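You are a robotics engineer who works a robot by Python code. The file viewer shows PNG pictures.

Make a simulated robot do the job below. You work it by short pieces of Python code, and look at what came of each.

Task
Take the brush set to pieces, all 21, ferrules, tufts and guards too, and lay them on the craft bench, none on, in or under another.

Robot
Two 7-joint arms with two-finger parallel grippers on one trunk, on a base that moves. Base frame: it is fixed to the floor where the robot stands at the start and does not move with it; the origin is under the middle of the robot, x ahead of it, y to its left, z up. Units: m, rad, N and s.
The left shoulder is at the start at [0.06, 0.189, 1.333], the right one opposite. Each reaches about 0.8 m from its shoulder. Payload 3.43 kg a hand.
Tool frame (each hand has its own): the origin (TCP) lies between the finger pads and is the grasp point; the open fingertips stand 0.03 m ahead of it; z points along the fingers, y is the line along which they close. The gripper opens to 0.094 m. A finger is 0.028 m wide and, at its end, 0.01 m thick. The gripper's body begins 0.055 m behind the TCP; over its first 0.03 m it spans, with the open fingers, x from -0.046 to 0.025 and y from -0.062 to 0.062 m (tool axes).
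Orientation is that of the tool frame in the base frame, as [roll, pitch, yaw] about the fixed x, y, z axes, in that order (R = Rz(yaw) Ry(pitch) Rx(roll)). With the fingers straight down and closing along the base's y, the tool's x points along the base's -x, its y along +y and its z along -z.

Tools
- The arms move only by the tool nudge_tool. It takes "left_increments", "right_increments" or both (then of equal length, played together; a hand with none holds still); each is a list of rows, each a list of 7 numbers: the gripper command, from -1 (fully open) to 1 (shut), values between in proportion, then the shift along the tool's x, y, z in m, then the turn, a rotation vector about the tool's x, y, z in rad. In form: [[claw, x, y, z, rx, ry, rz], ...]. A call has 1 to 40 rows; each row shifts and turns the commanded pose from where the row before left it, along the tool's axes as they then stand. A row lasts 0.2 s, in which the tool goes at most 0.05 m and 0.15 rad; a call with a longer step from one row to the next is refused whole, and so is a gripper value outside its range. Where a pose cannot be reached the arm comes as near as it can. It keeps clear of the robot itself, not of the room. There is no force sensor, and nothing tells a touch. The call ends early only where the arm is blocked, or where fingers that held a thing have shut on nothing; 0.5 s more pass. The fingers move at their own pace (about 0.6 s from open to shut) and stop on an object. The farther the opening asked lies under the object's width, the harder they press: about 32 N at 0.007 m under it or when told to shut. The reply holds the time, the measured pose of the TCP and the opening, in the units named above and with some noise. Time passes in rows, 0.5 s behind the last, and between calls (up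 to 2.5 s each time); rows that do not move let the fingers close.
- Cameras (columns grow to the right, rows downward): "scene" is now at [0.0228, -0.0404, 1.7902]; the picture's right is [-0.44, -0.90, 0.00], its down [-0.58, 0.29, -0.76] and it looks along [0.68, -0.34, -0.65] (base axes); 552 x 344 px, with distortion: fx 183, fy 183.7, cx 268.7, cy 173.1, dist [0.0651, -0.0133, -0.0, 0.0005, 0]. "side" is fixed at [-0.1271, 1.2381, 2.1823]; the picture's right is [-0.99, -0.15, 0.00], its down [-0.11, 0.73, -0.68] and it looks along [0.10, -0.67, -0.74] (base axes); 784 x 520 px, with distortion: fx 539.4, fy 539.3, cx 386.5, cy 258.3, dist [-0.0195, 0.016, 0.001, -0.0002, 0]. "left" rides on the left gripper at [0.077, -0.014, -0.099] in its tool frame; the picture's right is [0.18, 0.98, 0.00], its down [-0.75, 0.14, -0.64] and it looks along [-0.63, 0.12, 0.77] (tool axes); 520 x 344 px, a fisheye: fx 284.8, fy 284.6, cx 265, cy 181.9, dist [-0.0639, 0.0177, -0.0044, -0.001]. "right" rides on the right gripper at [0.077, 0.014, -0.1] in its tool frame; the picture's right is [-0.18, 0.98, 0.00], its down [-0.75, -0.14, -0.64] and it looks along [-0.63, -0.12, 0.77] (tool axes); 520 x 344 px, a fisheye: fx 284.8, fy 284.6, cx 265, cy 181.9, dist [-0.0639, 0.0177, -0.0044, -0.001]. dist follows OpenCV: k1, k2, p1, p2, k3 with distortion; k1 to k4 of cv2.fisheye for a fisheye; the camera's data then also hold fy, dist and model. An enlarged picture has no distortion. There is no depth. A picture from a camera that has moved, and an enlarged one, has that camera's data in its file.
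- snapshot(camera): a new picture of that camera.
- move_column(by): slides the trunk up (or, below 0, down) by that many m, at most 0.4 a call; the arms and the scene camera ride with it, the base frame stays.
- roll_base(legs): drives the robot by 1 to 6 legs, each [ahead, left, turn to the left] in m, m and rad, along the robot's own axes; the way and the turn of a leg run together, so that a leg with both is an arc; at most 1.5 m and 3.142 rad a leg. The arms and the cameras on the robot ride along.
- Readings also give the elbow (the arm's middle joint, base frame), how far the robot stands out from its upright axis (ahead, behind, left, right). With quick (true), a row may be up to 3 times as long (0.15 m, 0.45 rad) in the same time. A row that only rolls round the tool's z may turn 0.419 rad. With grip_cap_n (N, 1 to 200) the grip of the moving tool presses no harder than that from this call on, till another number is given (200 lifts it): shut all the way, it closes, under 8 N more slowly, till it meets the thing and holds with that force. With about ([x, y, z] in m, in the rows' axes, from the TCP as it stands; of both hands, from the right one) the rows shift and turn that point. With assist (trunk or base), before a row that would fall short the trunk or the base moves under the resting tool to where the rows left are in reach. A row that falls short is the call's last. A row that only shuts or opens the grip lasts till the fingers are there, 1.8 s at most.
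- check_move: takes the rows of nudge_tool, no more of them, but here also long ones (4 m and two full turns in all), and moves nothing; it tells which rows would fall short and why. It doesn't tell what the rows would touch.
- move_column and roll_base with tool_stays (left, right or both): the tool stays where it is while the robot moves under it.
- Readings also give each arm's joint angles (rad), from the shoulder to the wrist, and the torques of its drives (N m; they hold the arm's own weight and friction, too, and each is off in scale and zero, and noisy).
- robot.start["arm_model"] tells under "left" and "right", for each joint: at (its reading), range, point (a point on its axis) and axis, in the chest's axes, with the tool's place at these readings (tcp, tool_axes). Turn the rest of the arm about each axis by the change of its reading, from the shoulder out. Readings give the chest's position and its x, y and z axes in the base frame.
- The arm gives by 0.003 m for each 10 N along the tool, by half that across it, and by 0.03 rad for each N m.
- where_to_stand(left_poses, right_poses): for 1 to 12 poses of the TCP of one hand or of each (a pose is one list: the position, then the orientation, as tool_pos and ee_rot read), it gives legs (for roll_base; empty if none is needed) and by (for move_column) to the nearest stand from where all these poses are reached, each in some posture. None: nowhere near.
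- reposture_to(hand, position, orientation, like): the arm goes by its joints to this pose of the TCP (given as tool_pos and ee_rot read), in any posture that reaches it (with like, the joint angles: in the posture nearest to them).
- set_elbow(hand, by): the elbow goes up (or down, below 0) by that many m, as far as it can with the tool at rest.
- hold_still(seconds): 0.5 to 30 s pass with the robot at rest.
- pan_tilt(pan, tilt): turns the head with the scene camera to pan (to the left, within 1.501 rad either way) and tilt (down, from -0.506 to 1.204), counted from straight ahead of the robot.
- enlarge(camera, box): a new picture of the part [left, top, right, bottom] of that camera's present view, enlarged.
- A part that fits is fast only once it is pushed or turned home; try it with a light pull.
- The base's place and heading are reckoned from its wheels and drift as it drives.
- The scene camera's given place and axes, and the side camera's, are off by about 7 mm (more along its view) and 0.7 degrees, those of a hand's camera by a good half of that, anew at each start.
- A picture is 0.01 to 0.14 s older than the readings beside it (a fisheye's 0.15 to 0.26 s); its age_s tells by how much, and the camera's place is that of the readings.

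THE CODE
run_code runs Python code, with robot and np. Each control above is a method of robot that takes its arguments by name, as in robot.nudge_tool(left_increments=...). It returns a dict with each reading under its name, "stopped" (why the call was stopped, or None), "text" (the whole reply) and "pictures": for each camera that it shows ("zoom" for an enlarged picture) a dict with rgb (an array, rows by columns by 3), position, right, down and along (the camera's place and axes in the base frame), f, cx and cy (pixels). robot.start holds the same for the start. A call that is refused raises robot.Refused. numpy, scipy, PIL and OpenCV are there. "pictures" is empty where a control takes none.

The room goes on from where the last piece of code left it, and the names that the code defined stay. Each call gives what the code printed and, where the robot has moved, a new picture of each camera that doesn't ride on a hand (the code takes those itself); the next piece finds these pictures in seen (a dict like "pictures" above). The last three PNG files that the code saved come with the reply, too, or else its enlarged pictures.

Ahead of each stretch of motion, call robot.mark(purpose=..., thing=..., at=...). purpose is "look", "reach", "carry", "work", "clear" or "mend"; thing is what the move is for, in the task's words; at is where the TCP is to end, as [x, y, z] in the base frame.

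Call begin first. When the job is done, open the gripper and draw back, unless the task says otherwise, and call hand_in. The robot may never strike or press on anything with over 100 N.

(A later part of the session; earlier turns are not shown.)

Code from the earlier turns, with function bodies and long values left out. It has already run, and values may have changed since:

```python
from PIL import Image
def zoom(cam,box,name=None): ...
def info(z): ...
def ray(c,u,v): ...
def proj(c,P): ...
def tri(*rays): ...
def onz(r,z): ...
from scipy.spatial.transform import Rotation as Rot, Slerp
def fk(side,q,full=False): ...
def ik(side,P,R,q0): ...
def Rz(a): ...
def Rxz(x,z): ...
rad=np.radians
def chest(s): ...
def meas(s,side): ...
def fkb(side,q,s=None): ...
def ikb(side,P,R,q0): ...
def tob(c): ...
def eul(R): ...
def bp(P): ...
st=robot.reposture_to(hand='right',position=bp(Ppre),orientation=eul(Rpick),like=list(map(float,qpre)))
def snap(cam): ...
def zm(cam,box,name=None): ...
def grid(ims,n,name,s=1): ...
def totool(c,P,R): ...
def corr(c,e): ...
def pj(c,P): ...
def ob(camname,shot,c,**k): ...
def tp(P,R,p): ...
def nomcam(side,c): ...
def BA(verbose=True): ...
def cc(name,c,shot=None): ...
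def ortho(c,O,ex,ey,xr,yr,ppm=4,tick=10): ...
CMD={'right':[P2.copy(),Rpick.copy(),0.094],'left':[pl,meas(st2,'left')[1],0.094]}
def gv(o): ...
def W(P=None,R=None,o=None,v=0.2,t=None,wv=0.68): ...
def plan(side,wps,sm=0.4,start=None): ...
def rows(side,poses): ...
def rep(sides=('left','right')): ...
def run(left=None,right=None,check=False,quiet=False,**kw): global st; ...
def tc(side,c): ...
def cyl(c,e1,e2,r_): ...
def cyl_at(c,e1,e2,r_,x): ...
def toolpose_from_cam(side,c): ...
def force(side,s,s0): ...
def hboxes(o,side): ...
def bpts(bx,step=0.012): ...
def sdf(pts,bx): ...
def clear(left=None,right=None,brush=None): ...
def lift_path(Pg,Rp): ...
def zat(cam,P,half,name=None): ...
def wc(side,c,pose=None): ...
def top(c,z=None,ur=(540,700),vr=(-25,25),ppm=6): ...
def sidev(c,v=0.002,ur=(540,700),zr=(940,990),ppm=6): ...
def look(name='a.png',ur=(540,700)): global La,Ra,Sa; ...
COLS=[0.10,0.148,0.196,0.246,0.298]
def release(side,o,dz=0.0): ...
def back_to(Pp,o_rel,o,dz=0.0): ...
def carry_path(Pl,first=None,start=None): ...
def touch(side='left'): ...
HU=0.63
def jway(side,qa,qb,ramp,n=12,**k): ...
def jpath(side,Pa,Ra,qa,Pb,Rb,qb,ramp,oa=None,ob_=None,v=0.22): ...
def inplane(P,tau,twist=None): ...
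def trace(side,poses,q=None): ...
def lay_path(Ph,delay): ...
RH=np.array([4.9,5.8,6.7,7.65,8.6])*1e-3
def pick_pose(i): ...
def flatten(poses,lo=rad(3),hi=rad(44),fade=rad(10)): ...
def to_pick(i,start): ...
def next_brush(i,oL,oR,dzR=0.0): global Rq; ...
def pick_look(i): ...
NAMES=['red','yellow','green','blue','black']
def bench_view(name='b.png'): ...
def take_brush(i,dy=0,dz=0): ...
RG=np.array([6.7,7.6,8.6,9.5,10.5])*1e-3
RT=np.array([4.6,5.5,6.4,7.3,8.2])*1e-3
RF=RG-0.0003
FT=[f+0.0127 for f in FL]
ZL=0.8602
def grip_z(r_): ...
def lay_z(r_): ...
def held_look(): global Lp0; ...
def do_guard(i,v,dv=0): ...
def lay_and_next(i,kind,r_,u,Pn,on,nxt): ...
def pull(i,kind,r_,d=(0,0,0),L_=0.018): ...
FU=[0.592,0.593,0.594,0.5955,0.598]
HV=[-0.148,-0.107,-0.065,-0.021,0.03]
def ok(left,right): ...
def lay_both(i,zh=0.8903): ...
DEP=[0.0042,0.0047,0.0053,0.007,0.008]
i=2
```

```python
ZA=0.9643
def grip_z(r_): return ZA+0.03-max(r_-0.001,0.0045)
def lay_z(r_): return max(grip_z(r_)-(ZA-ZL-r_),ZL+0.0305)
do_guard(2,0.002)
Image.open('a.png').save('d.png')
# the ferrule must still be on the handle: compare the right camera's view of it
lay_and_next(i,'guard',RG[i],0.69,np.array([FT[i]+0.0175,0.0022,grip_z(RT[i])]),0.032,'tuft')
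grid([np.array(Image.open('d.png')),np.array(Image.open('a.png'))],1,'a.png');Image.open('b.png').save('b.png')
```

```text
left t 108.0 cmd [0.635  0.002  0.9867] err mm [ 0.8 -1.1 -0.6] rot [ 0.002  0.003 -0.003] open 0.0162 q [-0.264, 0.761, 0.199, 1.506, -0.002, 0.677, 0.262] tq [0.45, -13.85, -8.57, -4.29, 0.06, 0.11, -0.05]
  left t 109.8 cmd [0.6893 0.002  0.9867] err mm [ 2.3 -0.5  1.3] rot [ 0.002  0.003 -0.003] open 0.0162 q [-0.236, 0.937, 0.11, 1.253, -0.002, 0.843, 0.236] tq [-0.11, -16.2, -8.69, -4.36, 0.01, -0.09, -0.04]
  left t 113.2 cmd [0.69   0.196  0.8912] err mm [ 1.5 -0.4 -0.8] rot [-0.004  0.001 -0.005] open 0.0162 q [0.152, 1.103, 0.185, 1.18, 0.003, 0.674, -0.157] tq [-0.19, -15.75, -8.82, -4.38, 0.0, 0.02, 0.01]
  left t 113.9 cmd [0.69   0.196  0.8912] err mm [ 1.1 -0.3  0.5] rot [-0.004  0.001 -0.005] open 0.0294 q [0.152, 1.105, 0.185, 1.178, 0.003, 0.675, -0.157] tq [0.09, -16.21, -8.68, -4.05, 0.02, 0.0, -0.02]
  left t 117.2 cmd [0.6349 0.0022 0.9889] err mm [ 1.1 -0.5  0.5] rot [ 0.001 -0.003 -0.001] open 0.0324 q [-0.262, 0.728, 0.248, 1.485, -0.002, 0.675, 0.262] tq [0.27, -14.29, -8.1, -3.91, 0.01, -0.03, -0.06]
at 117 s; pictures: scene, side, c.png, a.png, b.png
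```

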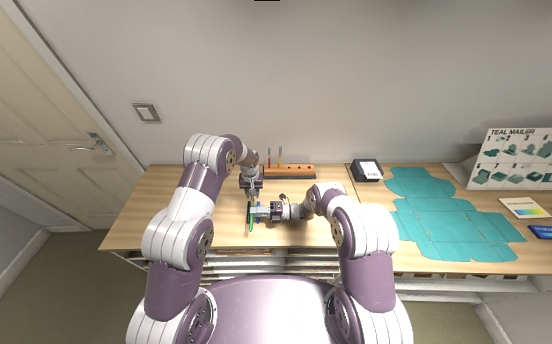

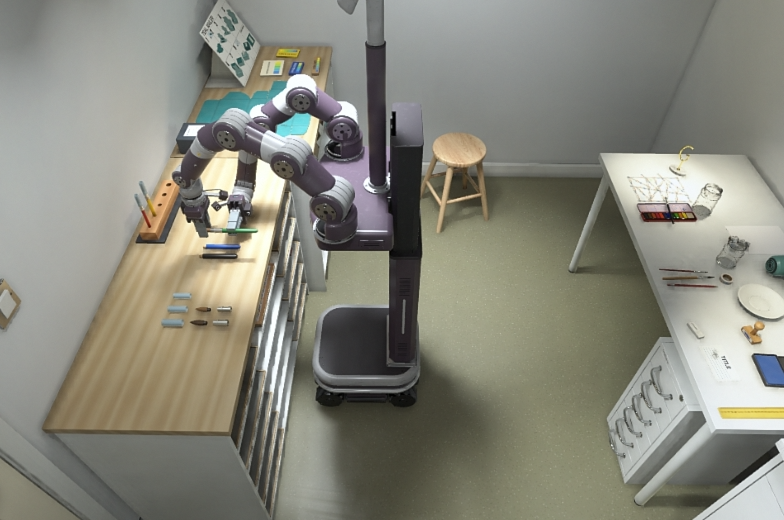

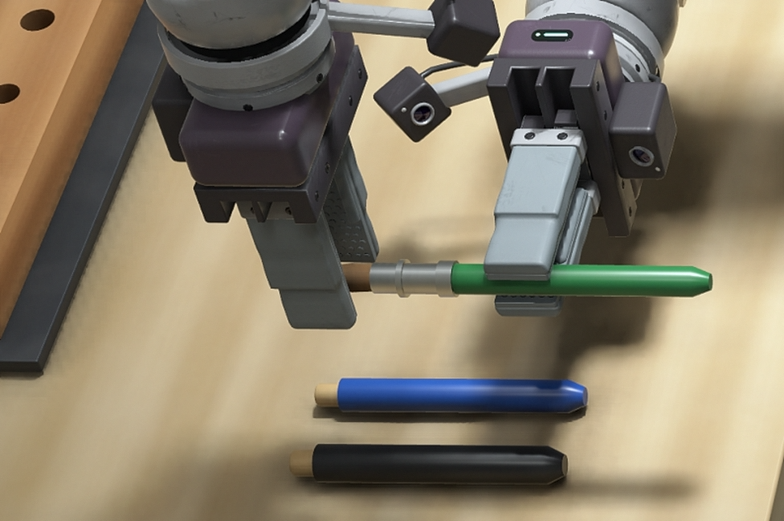

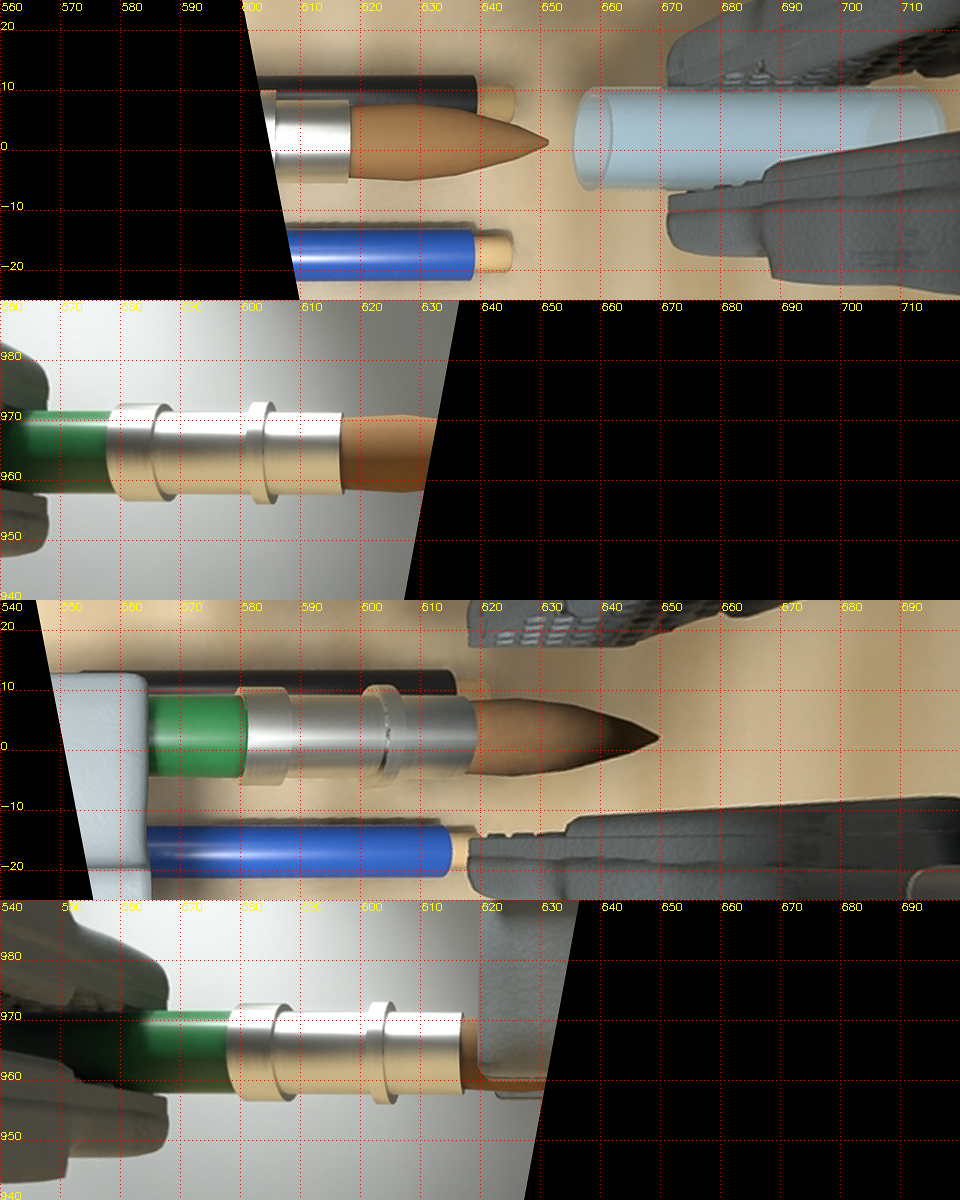

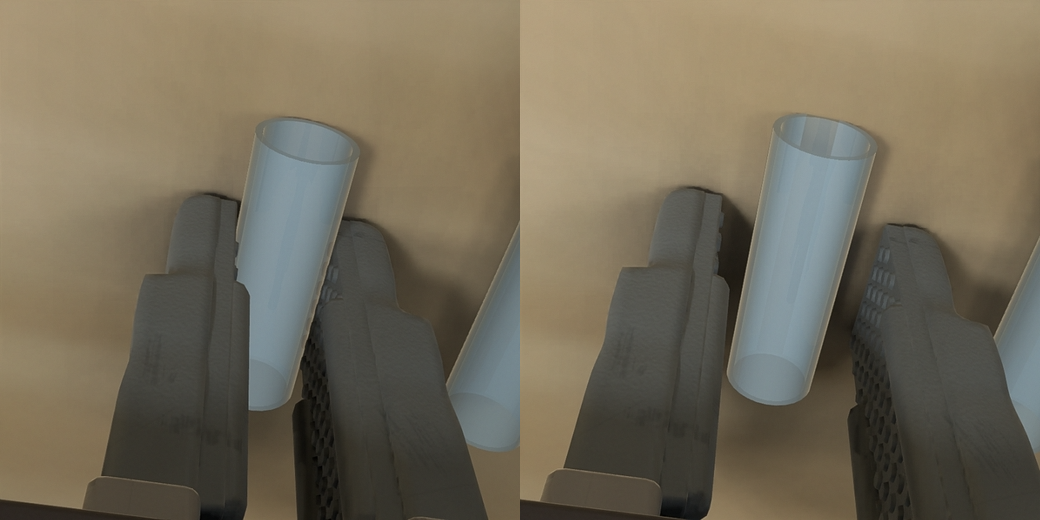

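```python
ZA=0.9651
pull(i,'tuft',RT[i],(0,0,0.0008))
```

```text
left t 118.7 cmd [0.6349 0.0022 0.9897] err mm [ 1.4 -0.4  0. ] rot [ 0.001 -0.001 -0.003] open 0.0118 q [-0.262, 0.73, 0.246, 1.482, -0.002, 0.681, 0.26] tq [-0.69, -13.82, -8.18, -3.89, 0.05, 0.2, 0.04]
  left t 120.0 cmd [0.6529 0.0022 0.9897] err mm [ 1.4  0.3 -0.7] rot [ 0.001 -0.001 -0.004] open 0.0118 q [-0.251, 0.784, 0.218, 1.407, -0.002, 0.731, 0.25] tq [0.38, -14.28, -8.76, -4.6, -0.01, 0.0, -0.03]
at 120 s; pictures: scene, side, c.png, a.png
```

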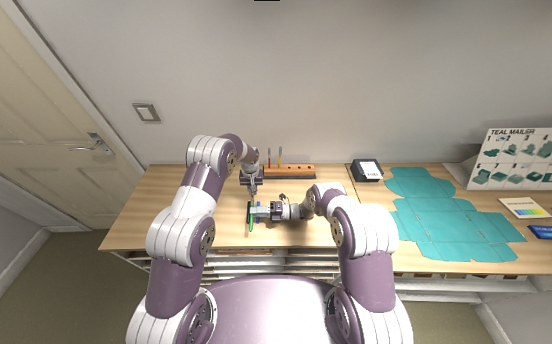

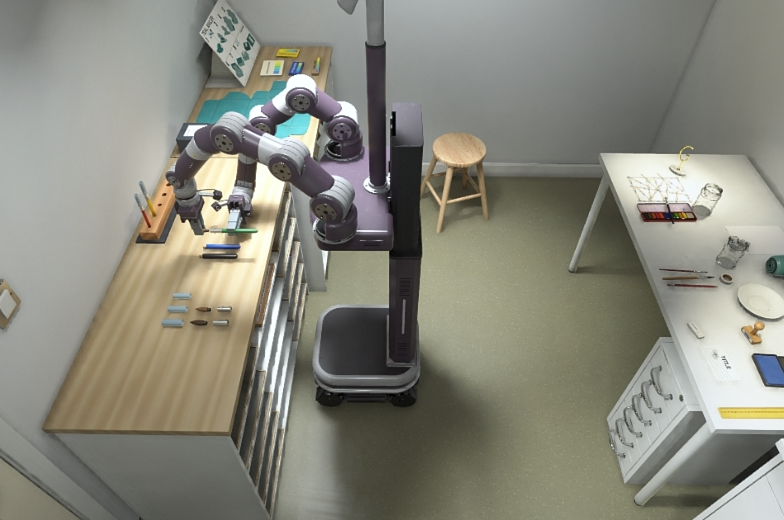

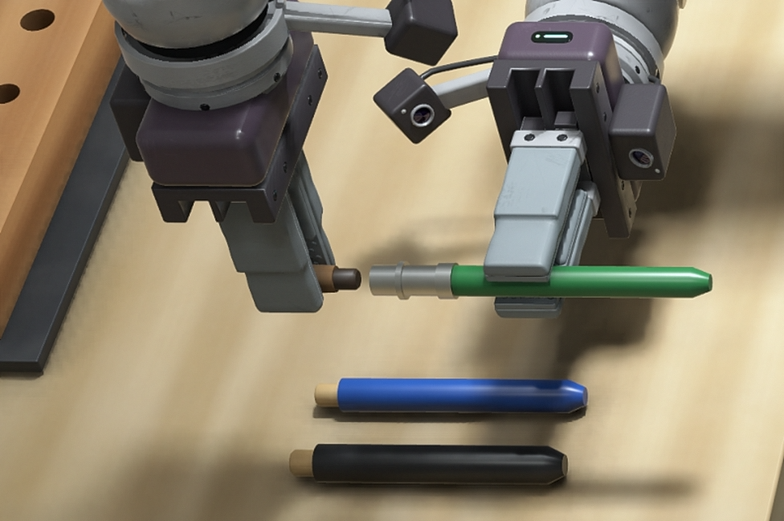

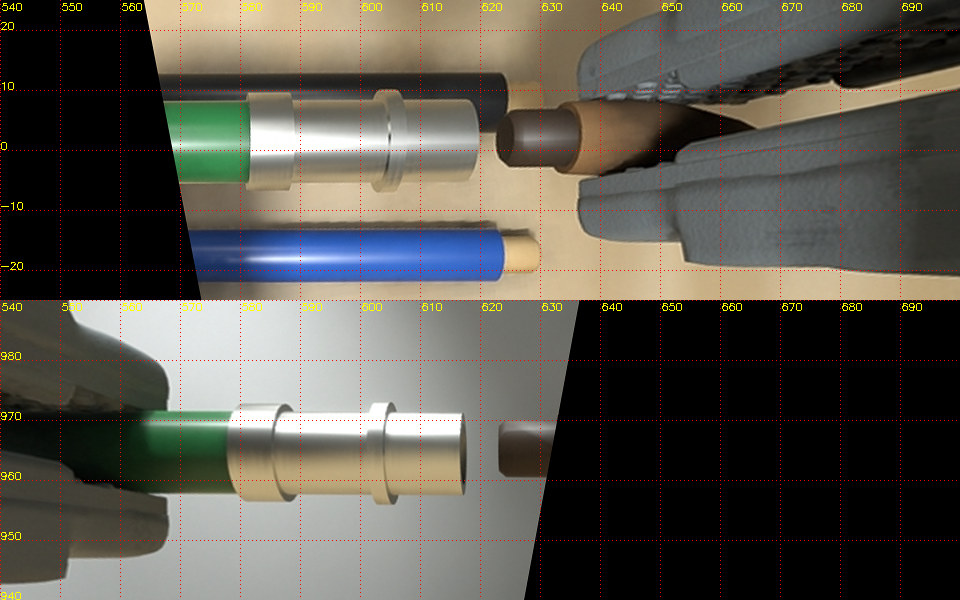

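```python
ZA=0.9646
def tuft_then_ferrule(i,v):
    lay_and_next(i,'tuft',RT[i],0.615,np.array([FU[i],v,grip_z(RF[i])]),2*RF[i]+0.019,'ferrule')
    Image.open('a.png').save('d.png')
    pull(i,'ferrule',RF[i])
    grid([np.array(Image.open('d.png')),np.array(Image.open('a.png'))],1,'a.png');Image.open('b.png').save('b.png')
tuft_then_ferrule(i,0.0023)
```

```text
left t 122.6 cmd [0.615  0.196  0.8912] err mm [ 0.8  0.5 -0.2] rot [ 0.001 -0.001 -0.004] open 0.0118 q [0.18, 0.855, 0.374, 1.482, 0.002, 0.428, -0.183] tq [0.1, -14.55, -7.73, -2.71, 0.05, 0.0, -0.04]
  left t 123.3 cmd [0.615  0.196  0.8912] err mm [-0.  -0.1  0.7] rot [ 0.001 -0.001 -0.004] open 0.0251 q [0.18, 0.857, 0.374, 1.48, 0.002, 0.428, -0.183] tq [0.07, -14.15, -7.72, -3.05, 0.02, 0.03, -0.02]
  left t 126.1 cmd [0.594  0.0023 0.9873] err mm [ 1.  -0.9  0.3] rot [ 0.001 -0.001 -0.003] open 0.0348 q [-0.288, 0.597, 0.344, 1.623, -0.002, 0.574, 0.288] tq [0.39, -12.63, -8.23, -3.95, 0.09, 0.02, -0.06]
  left t 127.3 cmd [0.594  0.0023 0.9873] err mm [ 1.1 -0.9 -0.1] rot [ 0.001  0.003 -0.001] open 0.0159 q [-0.286, 0.602, 0.342, 1.62, 0.002, 0.581, 0.283] tq [1.1, -13.01, -7.87, -3.7, -0.06, 0.05, -0.07]
  left t 128.7 cmd [0.612  0.0023 0.9873] err mm [ 0.7  0.9 -0.2] rot [ 0.001  0.003 -0.001] open 0.0152 q [-0.274, 0.651, 0.316, 1.55, 0.0, 0.628, 0.274] tq [0.13, -13.06, -8.13, -3.76, 0.02, -0.02, -0.04]
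at 129 s; pictures: scene, side, c.png, a.png, b.png
```

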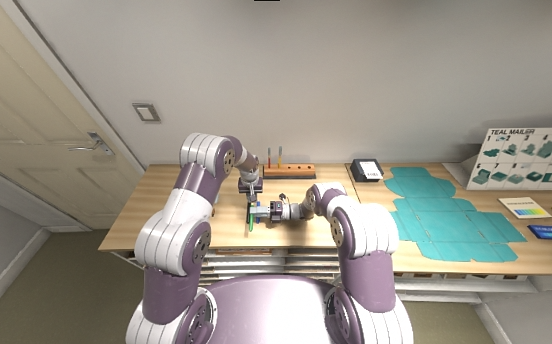

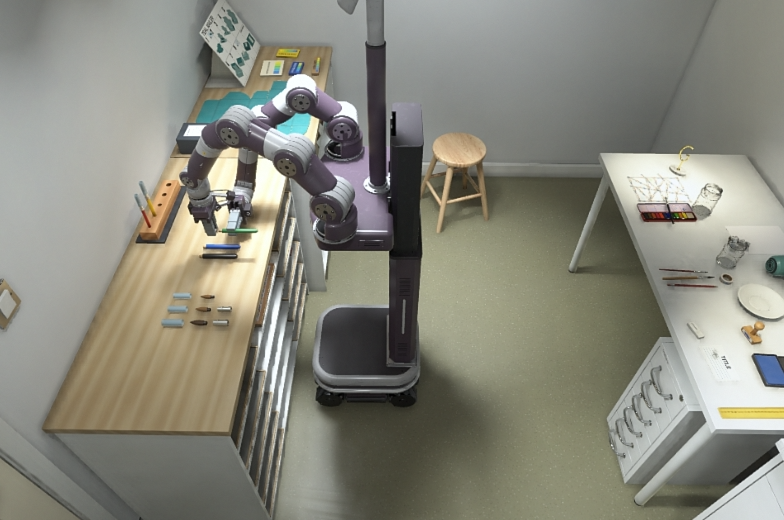

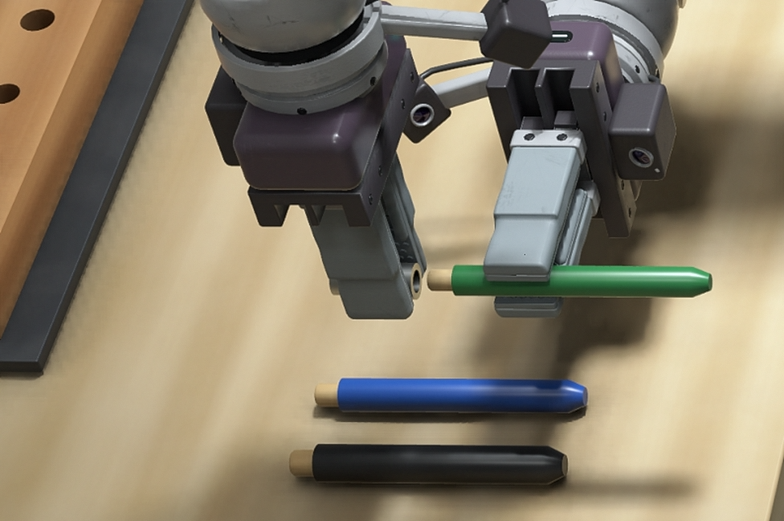

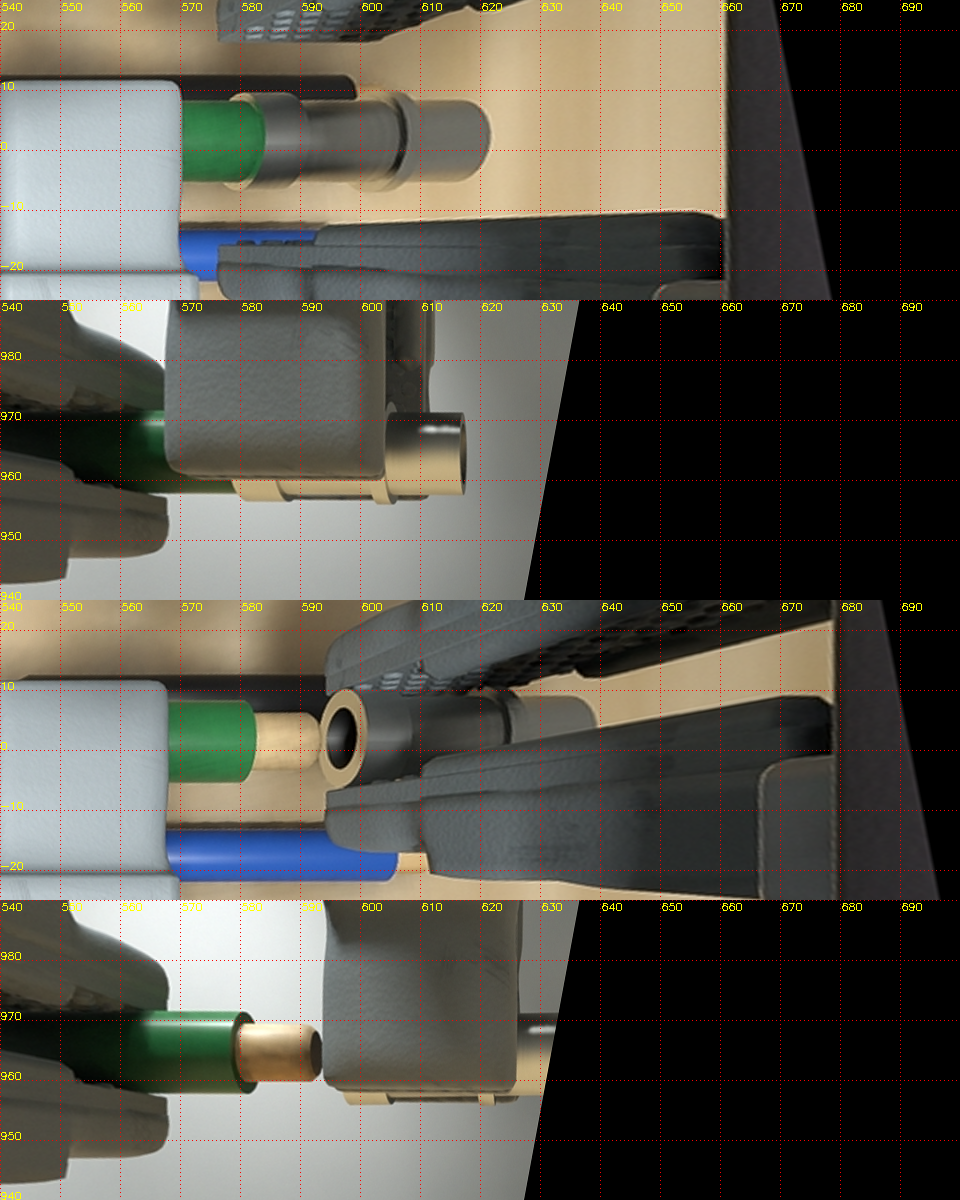

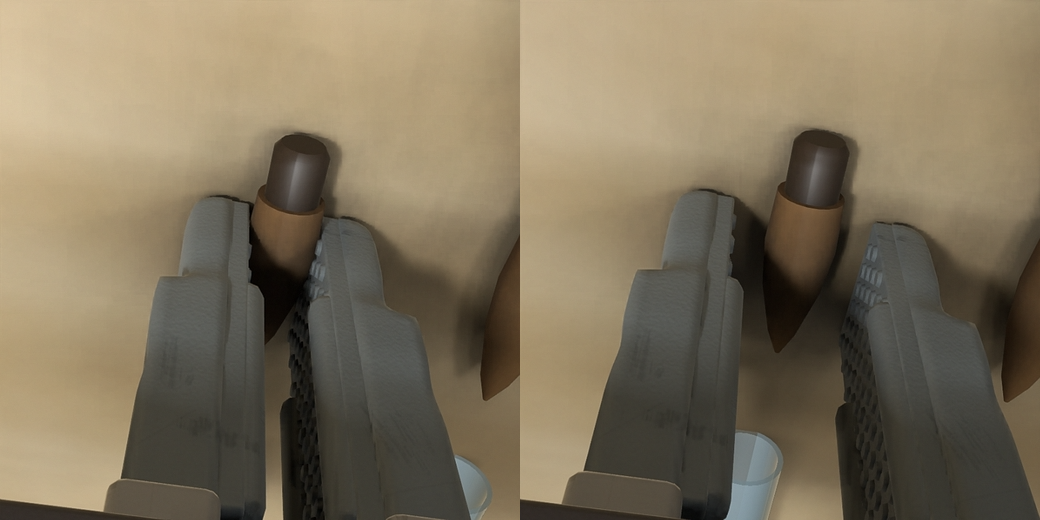

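```python
lay_both(2,0.8905)
DEP[1]=0.0053;INRACK=[0]
Rq,Rq2=next_brush(1,0.029,0.026)
```

```text
H-env [162 162 162 164 170 178 189 191 193 195 199 202 202 198 191 172 152 135 120 112 111 111 111 111]
H-bench [41 41 41 45 51 57 63 70 75 75 75 75 77 76 71 65 56 46 36 26 17  9  2  0]
H-P [ 29  34  32  49  71  96 117 128 131 133 137 142 135 133 134 135 136 136 134 133 133 133 133 133]
brush-env [234 234 234 232 227 221 214 209 203 199 195 191 189 184 175 163 153 145 140 138 137 137 137 137]
brush-bench [95 95 95 92 86 79 72 66 60 55 50 45 41 39 37 37 35 32 29 24 15  7  0 -2]
brush-P [  7   7  20  56  75  97 115 124 126 129 135 142 150 158 166 174 181 186 190 193 196 198 200 201]
Traceback (most recent call last):
  File "code44", line 2, in <module>
    lay_both(2,0.8905)
    ~~~~~~~~^^^^^^^^^^
  File "code39", line 10, in lay_both
    run(left=pl_,right=pr)
    ~~~^^^^^^^^^^^^^^^^^^^
  File "code14", line 41, in run
    st=robot.nudge_tool(**args,**kw)
Refused: row 13 steps farther than a row can; nothing moved
at 129 s; pictures: scene, side
```

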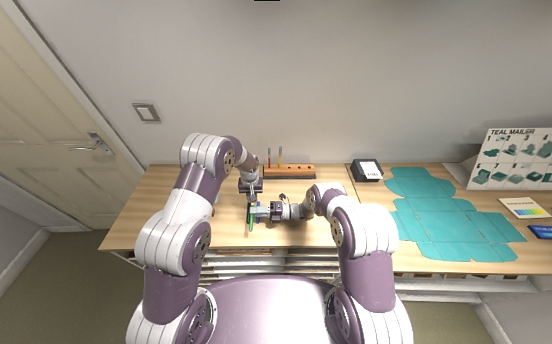

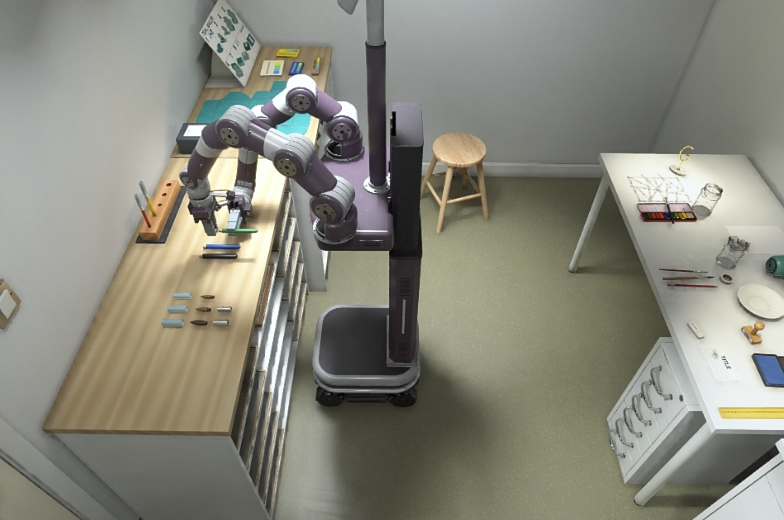

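```python
_flat=flatten
def maxstep(ps): return max(np.linalg.norm(Rot.from_matrix(a_[1].T@b_[1]).as_rotvec()) for a_,b_ in zip(ps,ps[1:]))
def flatten(poses,**k):
    ps=_flat(poses,**k)
    if maxstep(ps)<0.147: return ps
    d=[max(1,np.linalg.norm(Rot.from_matrix(a_[1].T@b_[1]).as_rotvec())/0.14) for a_,b_ in zip(ps,ps[1:])]
    s=np.r_[0,np.cumsum(d)];t=np.linspace(0,s[-1],int(np.ceil(s[-1]))+1)
    Rs=Slerp(s,Rot.from_matrix([p[1] for p in ps]))(t).as_matrix();A=np.array([np.r_[p[0],p[2]] for p in ps])
    A=np.stack([np.interp(t,s,A[:,j]) for j in range(4)],1)
    out=[[a_[:3],R,a_[3]] for a_,R in zip(A,Rs)];print('max turn',maxstep(ps),maxstep(out));return out
lay_both(2,0.8905)
DEP[1]=0.0053;INRACK=[0]
Rq,Rq2=next_brush(1,0.029,0.026)
```

```text
max turn 0.15748276555394852 0.13096630621987695
H-env [162 162 162 164 169 177 186 190 192 194 197 201 204 201 195 186 166 148 131 118 112 111 111 111 111]
H-bench [41 41 41 44 50 56 62 68 75 75 74 75 76 76 74 69 62 54 44 34 25 16  8  2  0]
H-P [ 29  34  32  49  71  96 117 128 130 132 136 140 140 134 133 134 135 136 136 134 133 133 133 133 133]
brush-env [234 234 234 232 228 222 216 210 205 200 196 193 190 187 181 171 160 151 144 139 138 137 137 137 137]
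brush-bench [95 95 95 92 87 80 74 68 62 56 51 47 43 40 38 37 36 34 32 28 22 14  6  0 -2]
brush-P [  7   7  20  56  75  97 115 123 125 128 132 139 146 153 161 168 176 182 187 191 194 196 198 200 201]
  left t 135.1 cmd [0.538  0.196  0.8909] err mm [ 1.   1.1 -0.5] rot [ 0.001  0.003 -0.001] open 0.0152 q [0.218, 0.658, 0.578, 1.686, -0.002, 0.222, -0.218] tq [0.45, -11.08, -6.24, -1.94, -0.1, -0.09, 0.01]
  right t 135.1 cmd [ 0.63   -0.065   0.8905] err mm [-0.2 -2.  -0.2] rot [ 0.003 -0.002  0.005] open 0.0126 q [-0.415, 0.838, 0.681, 0.956, 0.0, 0.661, -2.728] tq [-0.39, -15.83, -10.32, -3.42, -0.04, 0.1, 0.05]
H-env [111 111 112 114 118 125 121 112 102  91  80  66  52  42  36  35  34  24  13   9]
H-bench [ 5 18 32 41 51 59 63 68 72 76 77 74 66 57 48 43 42 41 40 40]
H-P [133 134 136 140 142 145 149 153 157 163 171 178 188 203 219 228 228 226 225 225]
  left t 136.6 cmd [0.538  0.196  0.8909] err mm [ 0.1  0.5 -1. ] rot [-0.002  0.005 -0.001] open 0.0294 q [0.215, 0.658, 0.579, 1.686, -0.002, 0.22, -0.215] tq [0.1, -12.21, -6.81, -1.91, 0.07, -0.01, -0.09]
  right t 136.6 cmd [ 0.63   -0.065   0.8905] err mm [ 0.3 -1.9  0. ] rot [ 0.001 -0.001  0.005] open 0.0253 q [-0.415, 0.84, 0.679, 0.955, -0.002, 0.665, -2.728] tq [-0.37, -15.84, -10.2, -3.34, 0.01, 0.01, 0.02]
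  left t 141.6 cmd [0.62 0.12 1.03] err mm [ 1.  -0.1 -0.5] rot [-0.006 -0.003  0.   ] open 0.0413 q [0.002, 0.559, 0.267, 1.628, 0.009, 0.682, -0.009] tq [0.05, -12.92, -8.01, -4.08, 0.03, 0.0, -0.02]
  right t 141.6 cmd [ 0.8392 -0.1443  0.955 ] err mm [ 1.1  0.4 -0.1] rot [ 0.005 -0.    -0.   ] open 0.0367 q [-0.024, 1.246, 0.906, 0.284, -0.618, -0.97, -2.754] tq [-0.43, -17.12, -9.56, -4.61, 0.45, -1.13, -0.03]
at 142 s; pictures: scene, side, b.png, a.png, c.png
```

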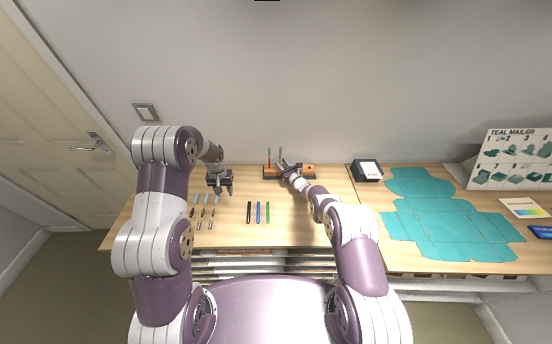

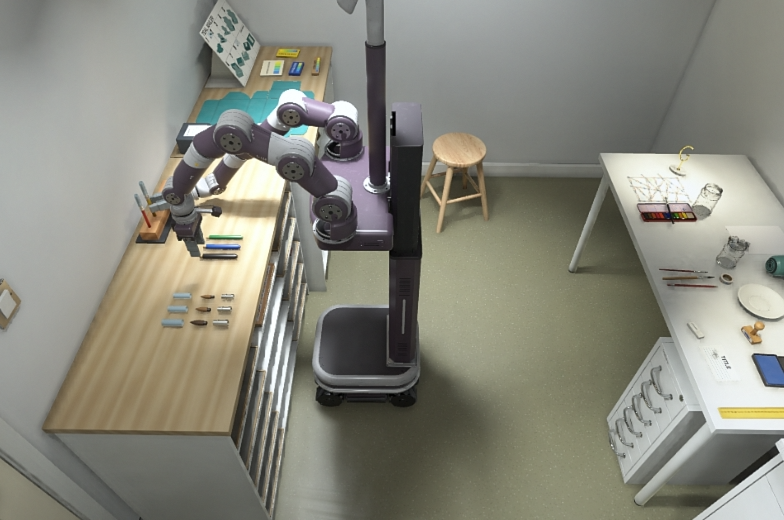

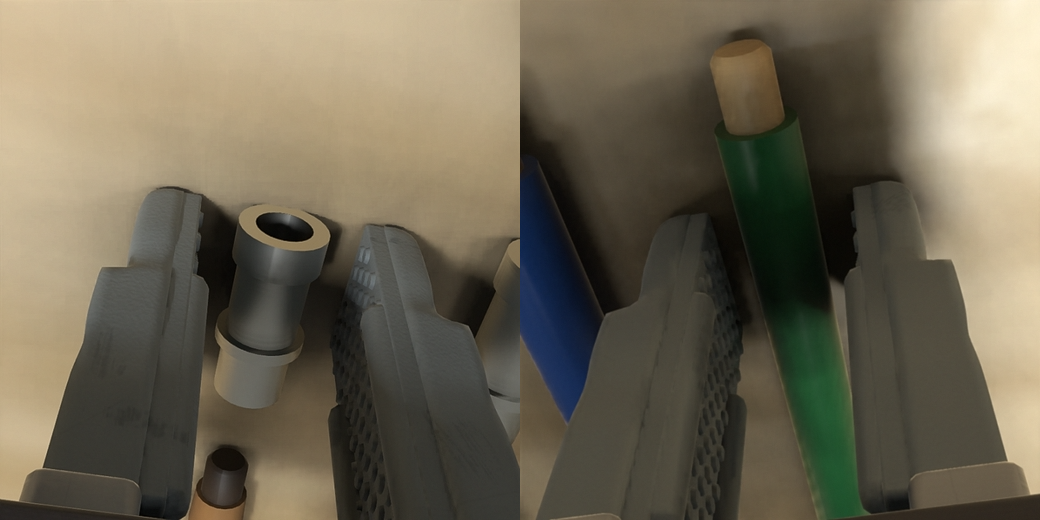

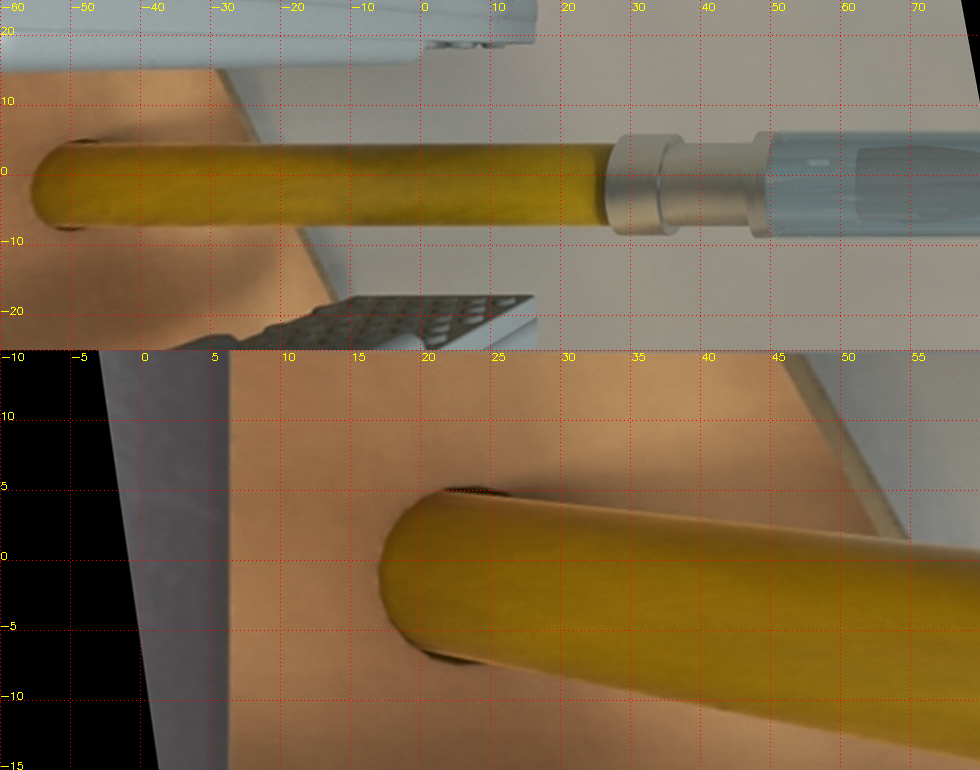

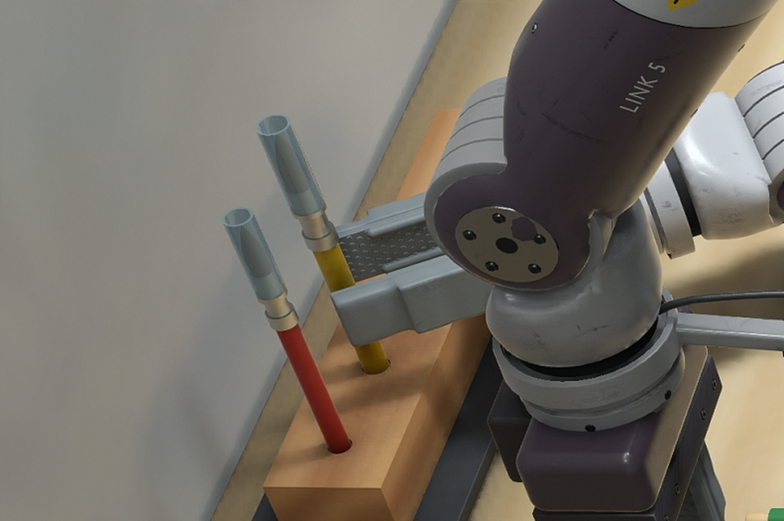

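```python
i=1;DEP[1]=0.0065
take_brush(1,-0.0013,0)
```

```text
right t 142.3 cmd [ 0.8386 -0.1431  0.955 ] err mm [ 0.   0.1 -0.4] rot [ 0.005  0.    -0.003] open 0.0104 q [-0.026, 1.243, 0.911, 0.286, -0.614, -0.97, -2.758] tq [-0.55, -16.79, -9.6, -4.48, 0.35, -1.16, 0.01]
H-env [ 10  12  19  26  26  26  45  63  74  89 108 129 150 160 162 157 157 157 160 162 162 162]
H-bench [41 45 55 70 85 94 96 94 89 84 78 73 68 63 58 53 49 45 42 41 41 41]
H-P [223 221 217 212 207 198 189 184 179 170 155 143 132 120 103  79  55  40  46  51  52  52]
brush-env [-22 -23 -23  -8   7  16  27  56  62  65  67  74  87 102 119 139 159 168 176 180 180 180]
brush-bench [11 15 25 40 55 63 65 65 62 61 60 61 64 67 71 76 82 88 93 95 95 95]
brush-P [256 256 254 252 250 243 229 212 194 178 161 145 133 122 105  81  56  31  19  22  22  23]
  left t 147.6 cmd [0.631  0.0035 1.026 ] err mm [ 0.7  1.9 -0.1] rot [-0.004 -0.002  0.   ] open 0.0413 q [-0.258, 0.644, 0.237, 1.51, 0.002, 0.744, 0.258] tq [0.25, -13.51, -8.31, -4.39, 0.04, -0.1, -0.04]
  right t 147.6 cmd [ 0.55  -0.02   0.965] err mm [ 0.2 -0.2  0.7] rot [ 0.001  0.001 -0.003] open 0.0104 q [-0.094, 0.841, 1.114, 0.93, -1.478, -1.546, -1.316] tq [-0.4, -13.29, -7.59, -1.85, 0.34, -1.23, -0.01]
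at 148 s; pictures: scene, side, c.png, a.png
```

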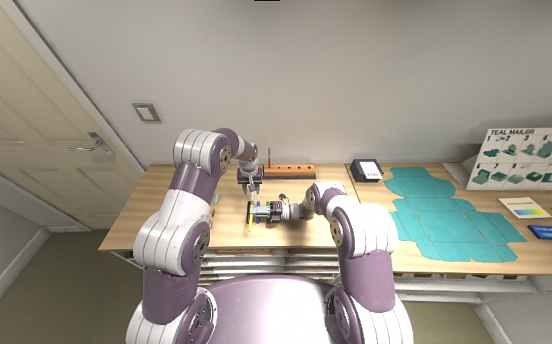

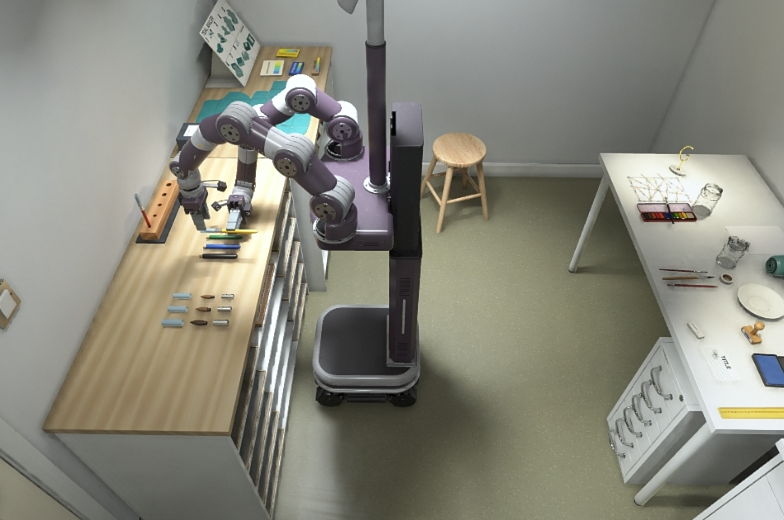

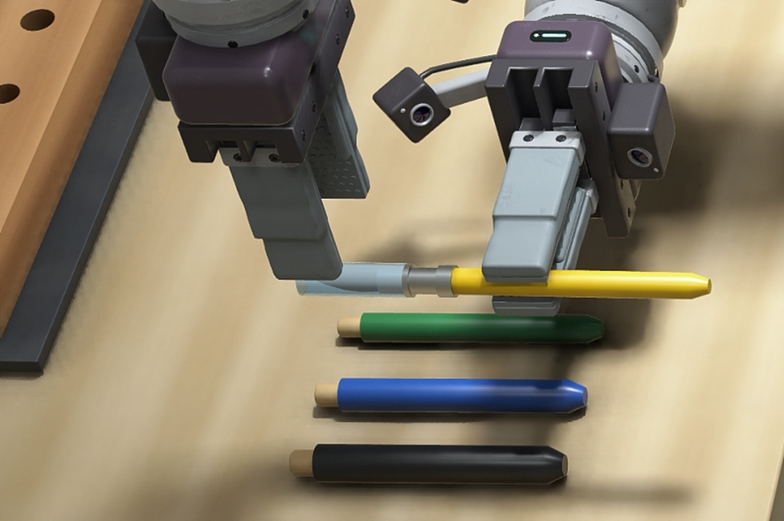

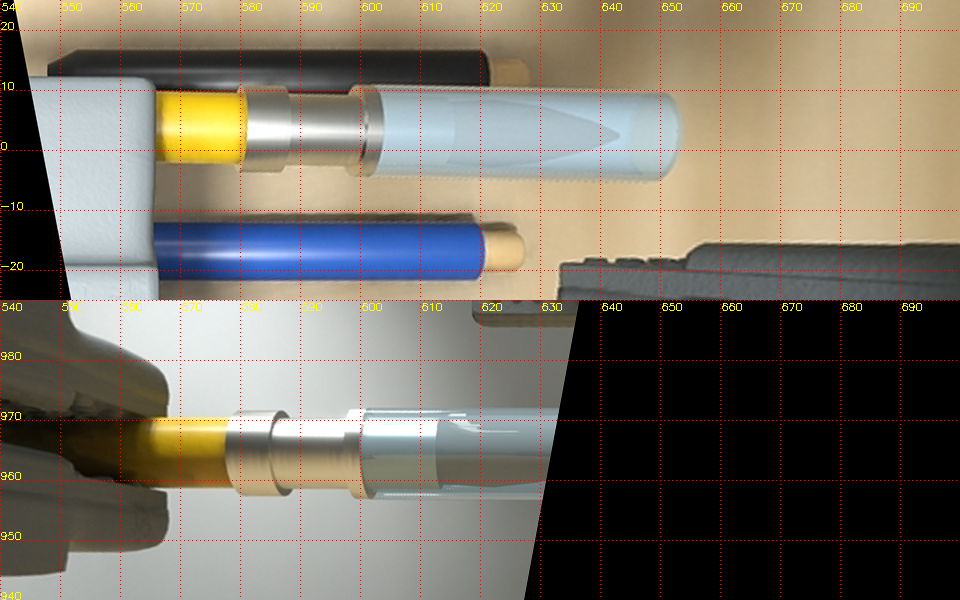

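```python
ZA=0.965
def guard_then_tuft(i,v,du=0):
    do_guard(i,v)
    Image.open('a.png').save('d.png')
    lay_and_next(i,'guard',RG[i],0.69,np.array([FT[i]+0.0172+du,v+0.0003,grip_z(RT[i])]),0.031,'tuft')
    grid([np.array(Image.open('d.png')),np.array(Image.open('a.png'))],1,'a.png');Image.open('b.png').save('b.png')
guard_then_tuft(1,0.0038,-0.001)
```

```text
left t 150.0 cmd [0.631  0.0038 0.9884] err mm [ 0.9  0.4 -0.2] rot [-0.001 -0.001 -0.005] open 0.0147 q [-0.262, 0.709, 0.272, 1.492, 0.002, 0.665, 0.255] tq [-0.01, -13.54, -8.4, -4.13, 0.1, 0.19, -0.01]
  left t 151.7 cmd [0.681  0.0038 0.9884] err mm [ 1.4 -0.1 -0.4] rot [-0.001  0.001 -0.003] open 0.0147 q [-0.236, 0.874, 0.185, 1.265, 0.002, 0.812, 0.232] tq [0.19, -15.6, -8.61, -4.34, 0.0, -0.07, -0.02]
  left t 154.5 cmd [0.69   0.148  0.8912] err mm [-0.1  0.7 -1.3] rot [-0.001  0.001 -0.003] open 0.0147 q [0.056, 1.065, 0.246, 1.171, 0.003, 0.658, -0.061] tq [-0.05, -15.75, -8.66, -4.2, 0.02, -0.02, -0.03]
  left t 155.3 cmd [0.69   0.148  0.8912] err mm [-0.   0.9 -1.5] rot [-0.003  0.001 -0.005] open 0.0276 q [0.056, 1.066, 0.244, 1.169, 0.003, 0.66, -0.061] tq [0.12, -15.93, -8.59, -4.05, -0.02, 0.01, -0.03]
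  left t 157.9 cmd [0.6309 0.0041 0.9905] err mm [ 0.5 -1.  -1.4] rot [-0.001 -0.001 -0.003] open 0.0309 q [-0.26, 0.691, 0.304, 1.471, 0.002, 0.674, 0.258] tq [0.39, -13.93, -8.48, -4.31, 0.03, -0.09, -0.07]
at 158 s; pictures: scene, side, c.png, a.png, b.png
```

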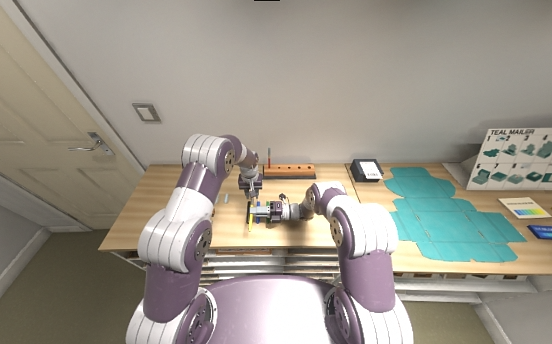

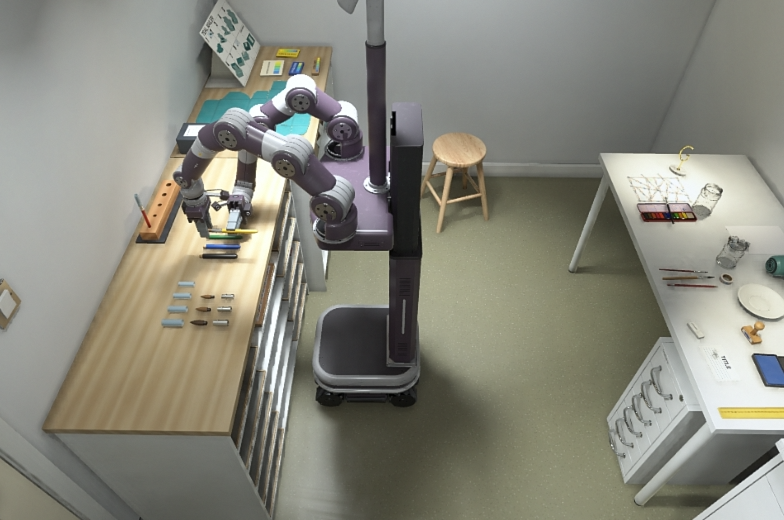

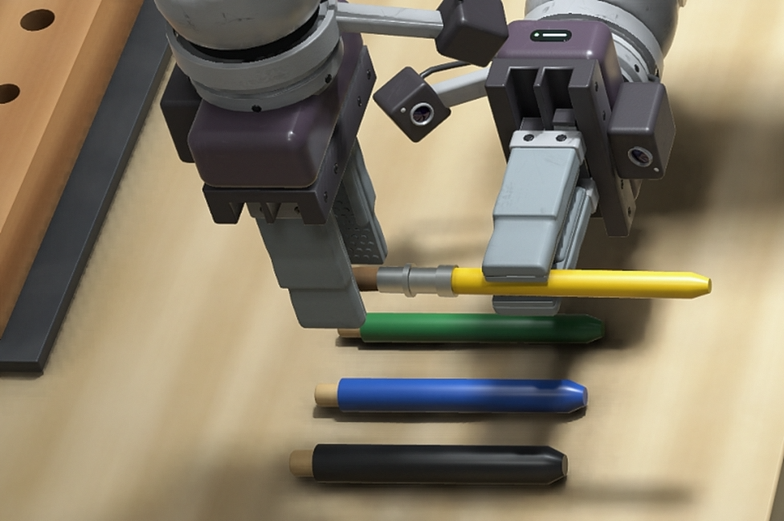

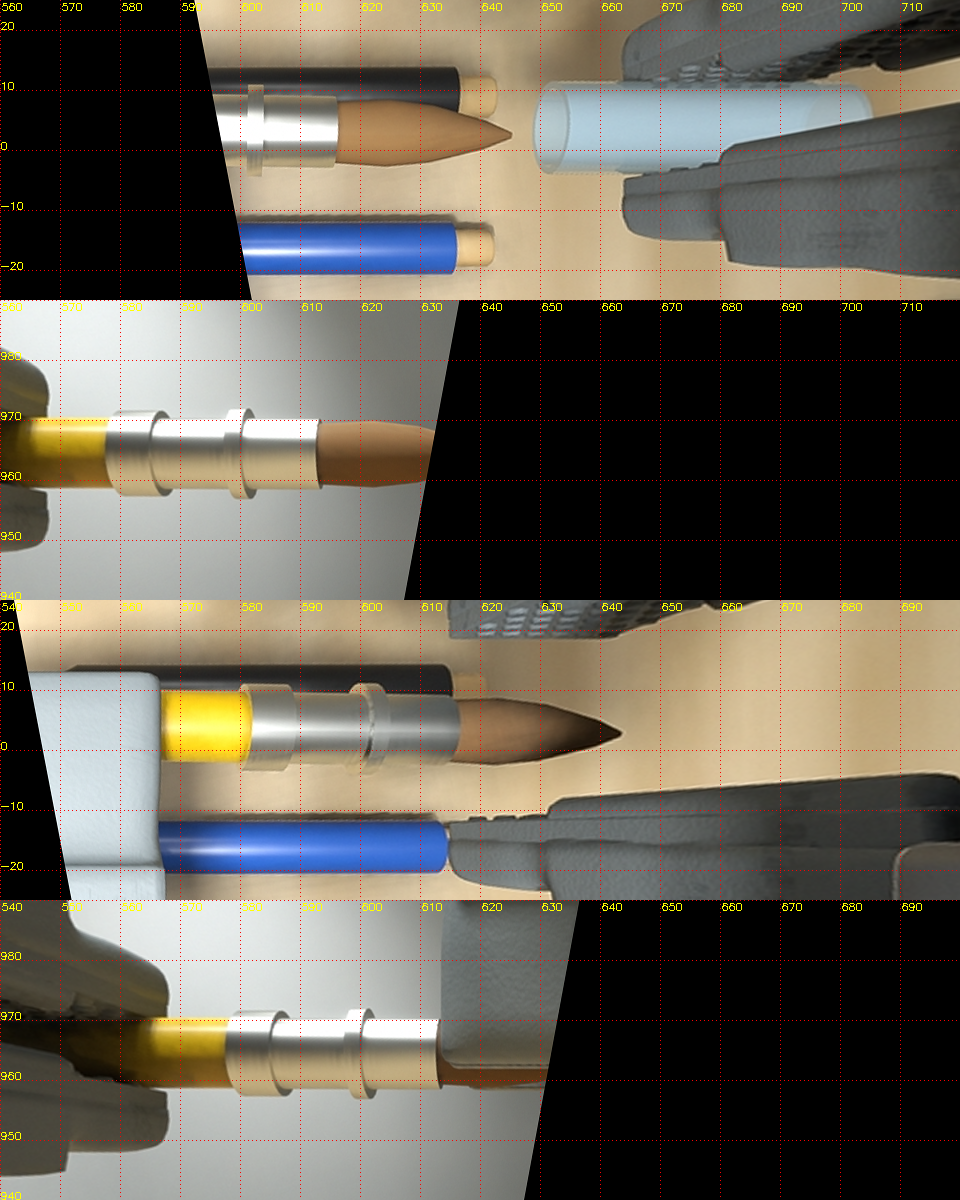

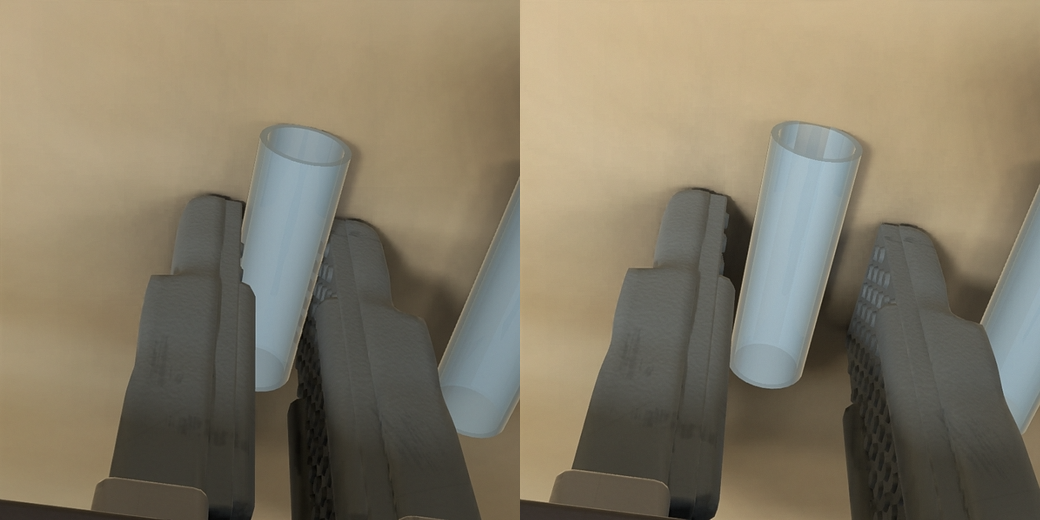

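```python
pull(i,'tuft',RT[i])
```

```text
left t 159.5 cmd [0.6309 0.0041 0.9905] err mm [ 1.1 -0.6 -1.1] rot [-0.003  0.003 -0.005] open 0.0095 q [-0.26, 0.693, 0.3, 1.466, 0.003, 0.681, 0.253] tq [0.86, -14.27, -8.36, -3.99, -0.21, -0.03, 0.0]
  left t 160.7 cmd [0.6489 0.0041 0.9905] err mm [ 0.5 -1.9  0.3] rot [-0.003  0.003 -0.005] open 0.0095 q [-0.251, 0.749, 0.269, 1.391, 0.002, 0.733, 0.246] tq [0.25, -14.34, -8.59, -4.29, 0.02, -0.08, -0.01]
at 161 s; pictures: scene, side, c.png, a.png
```

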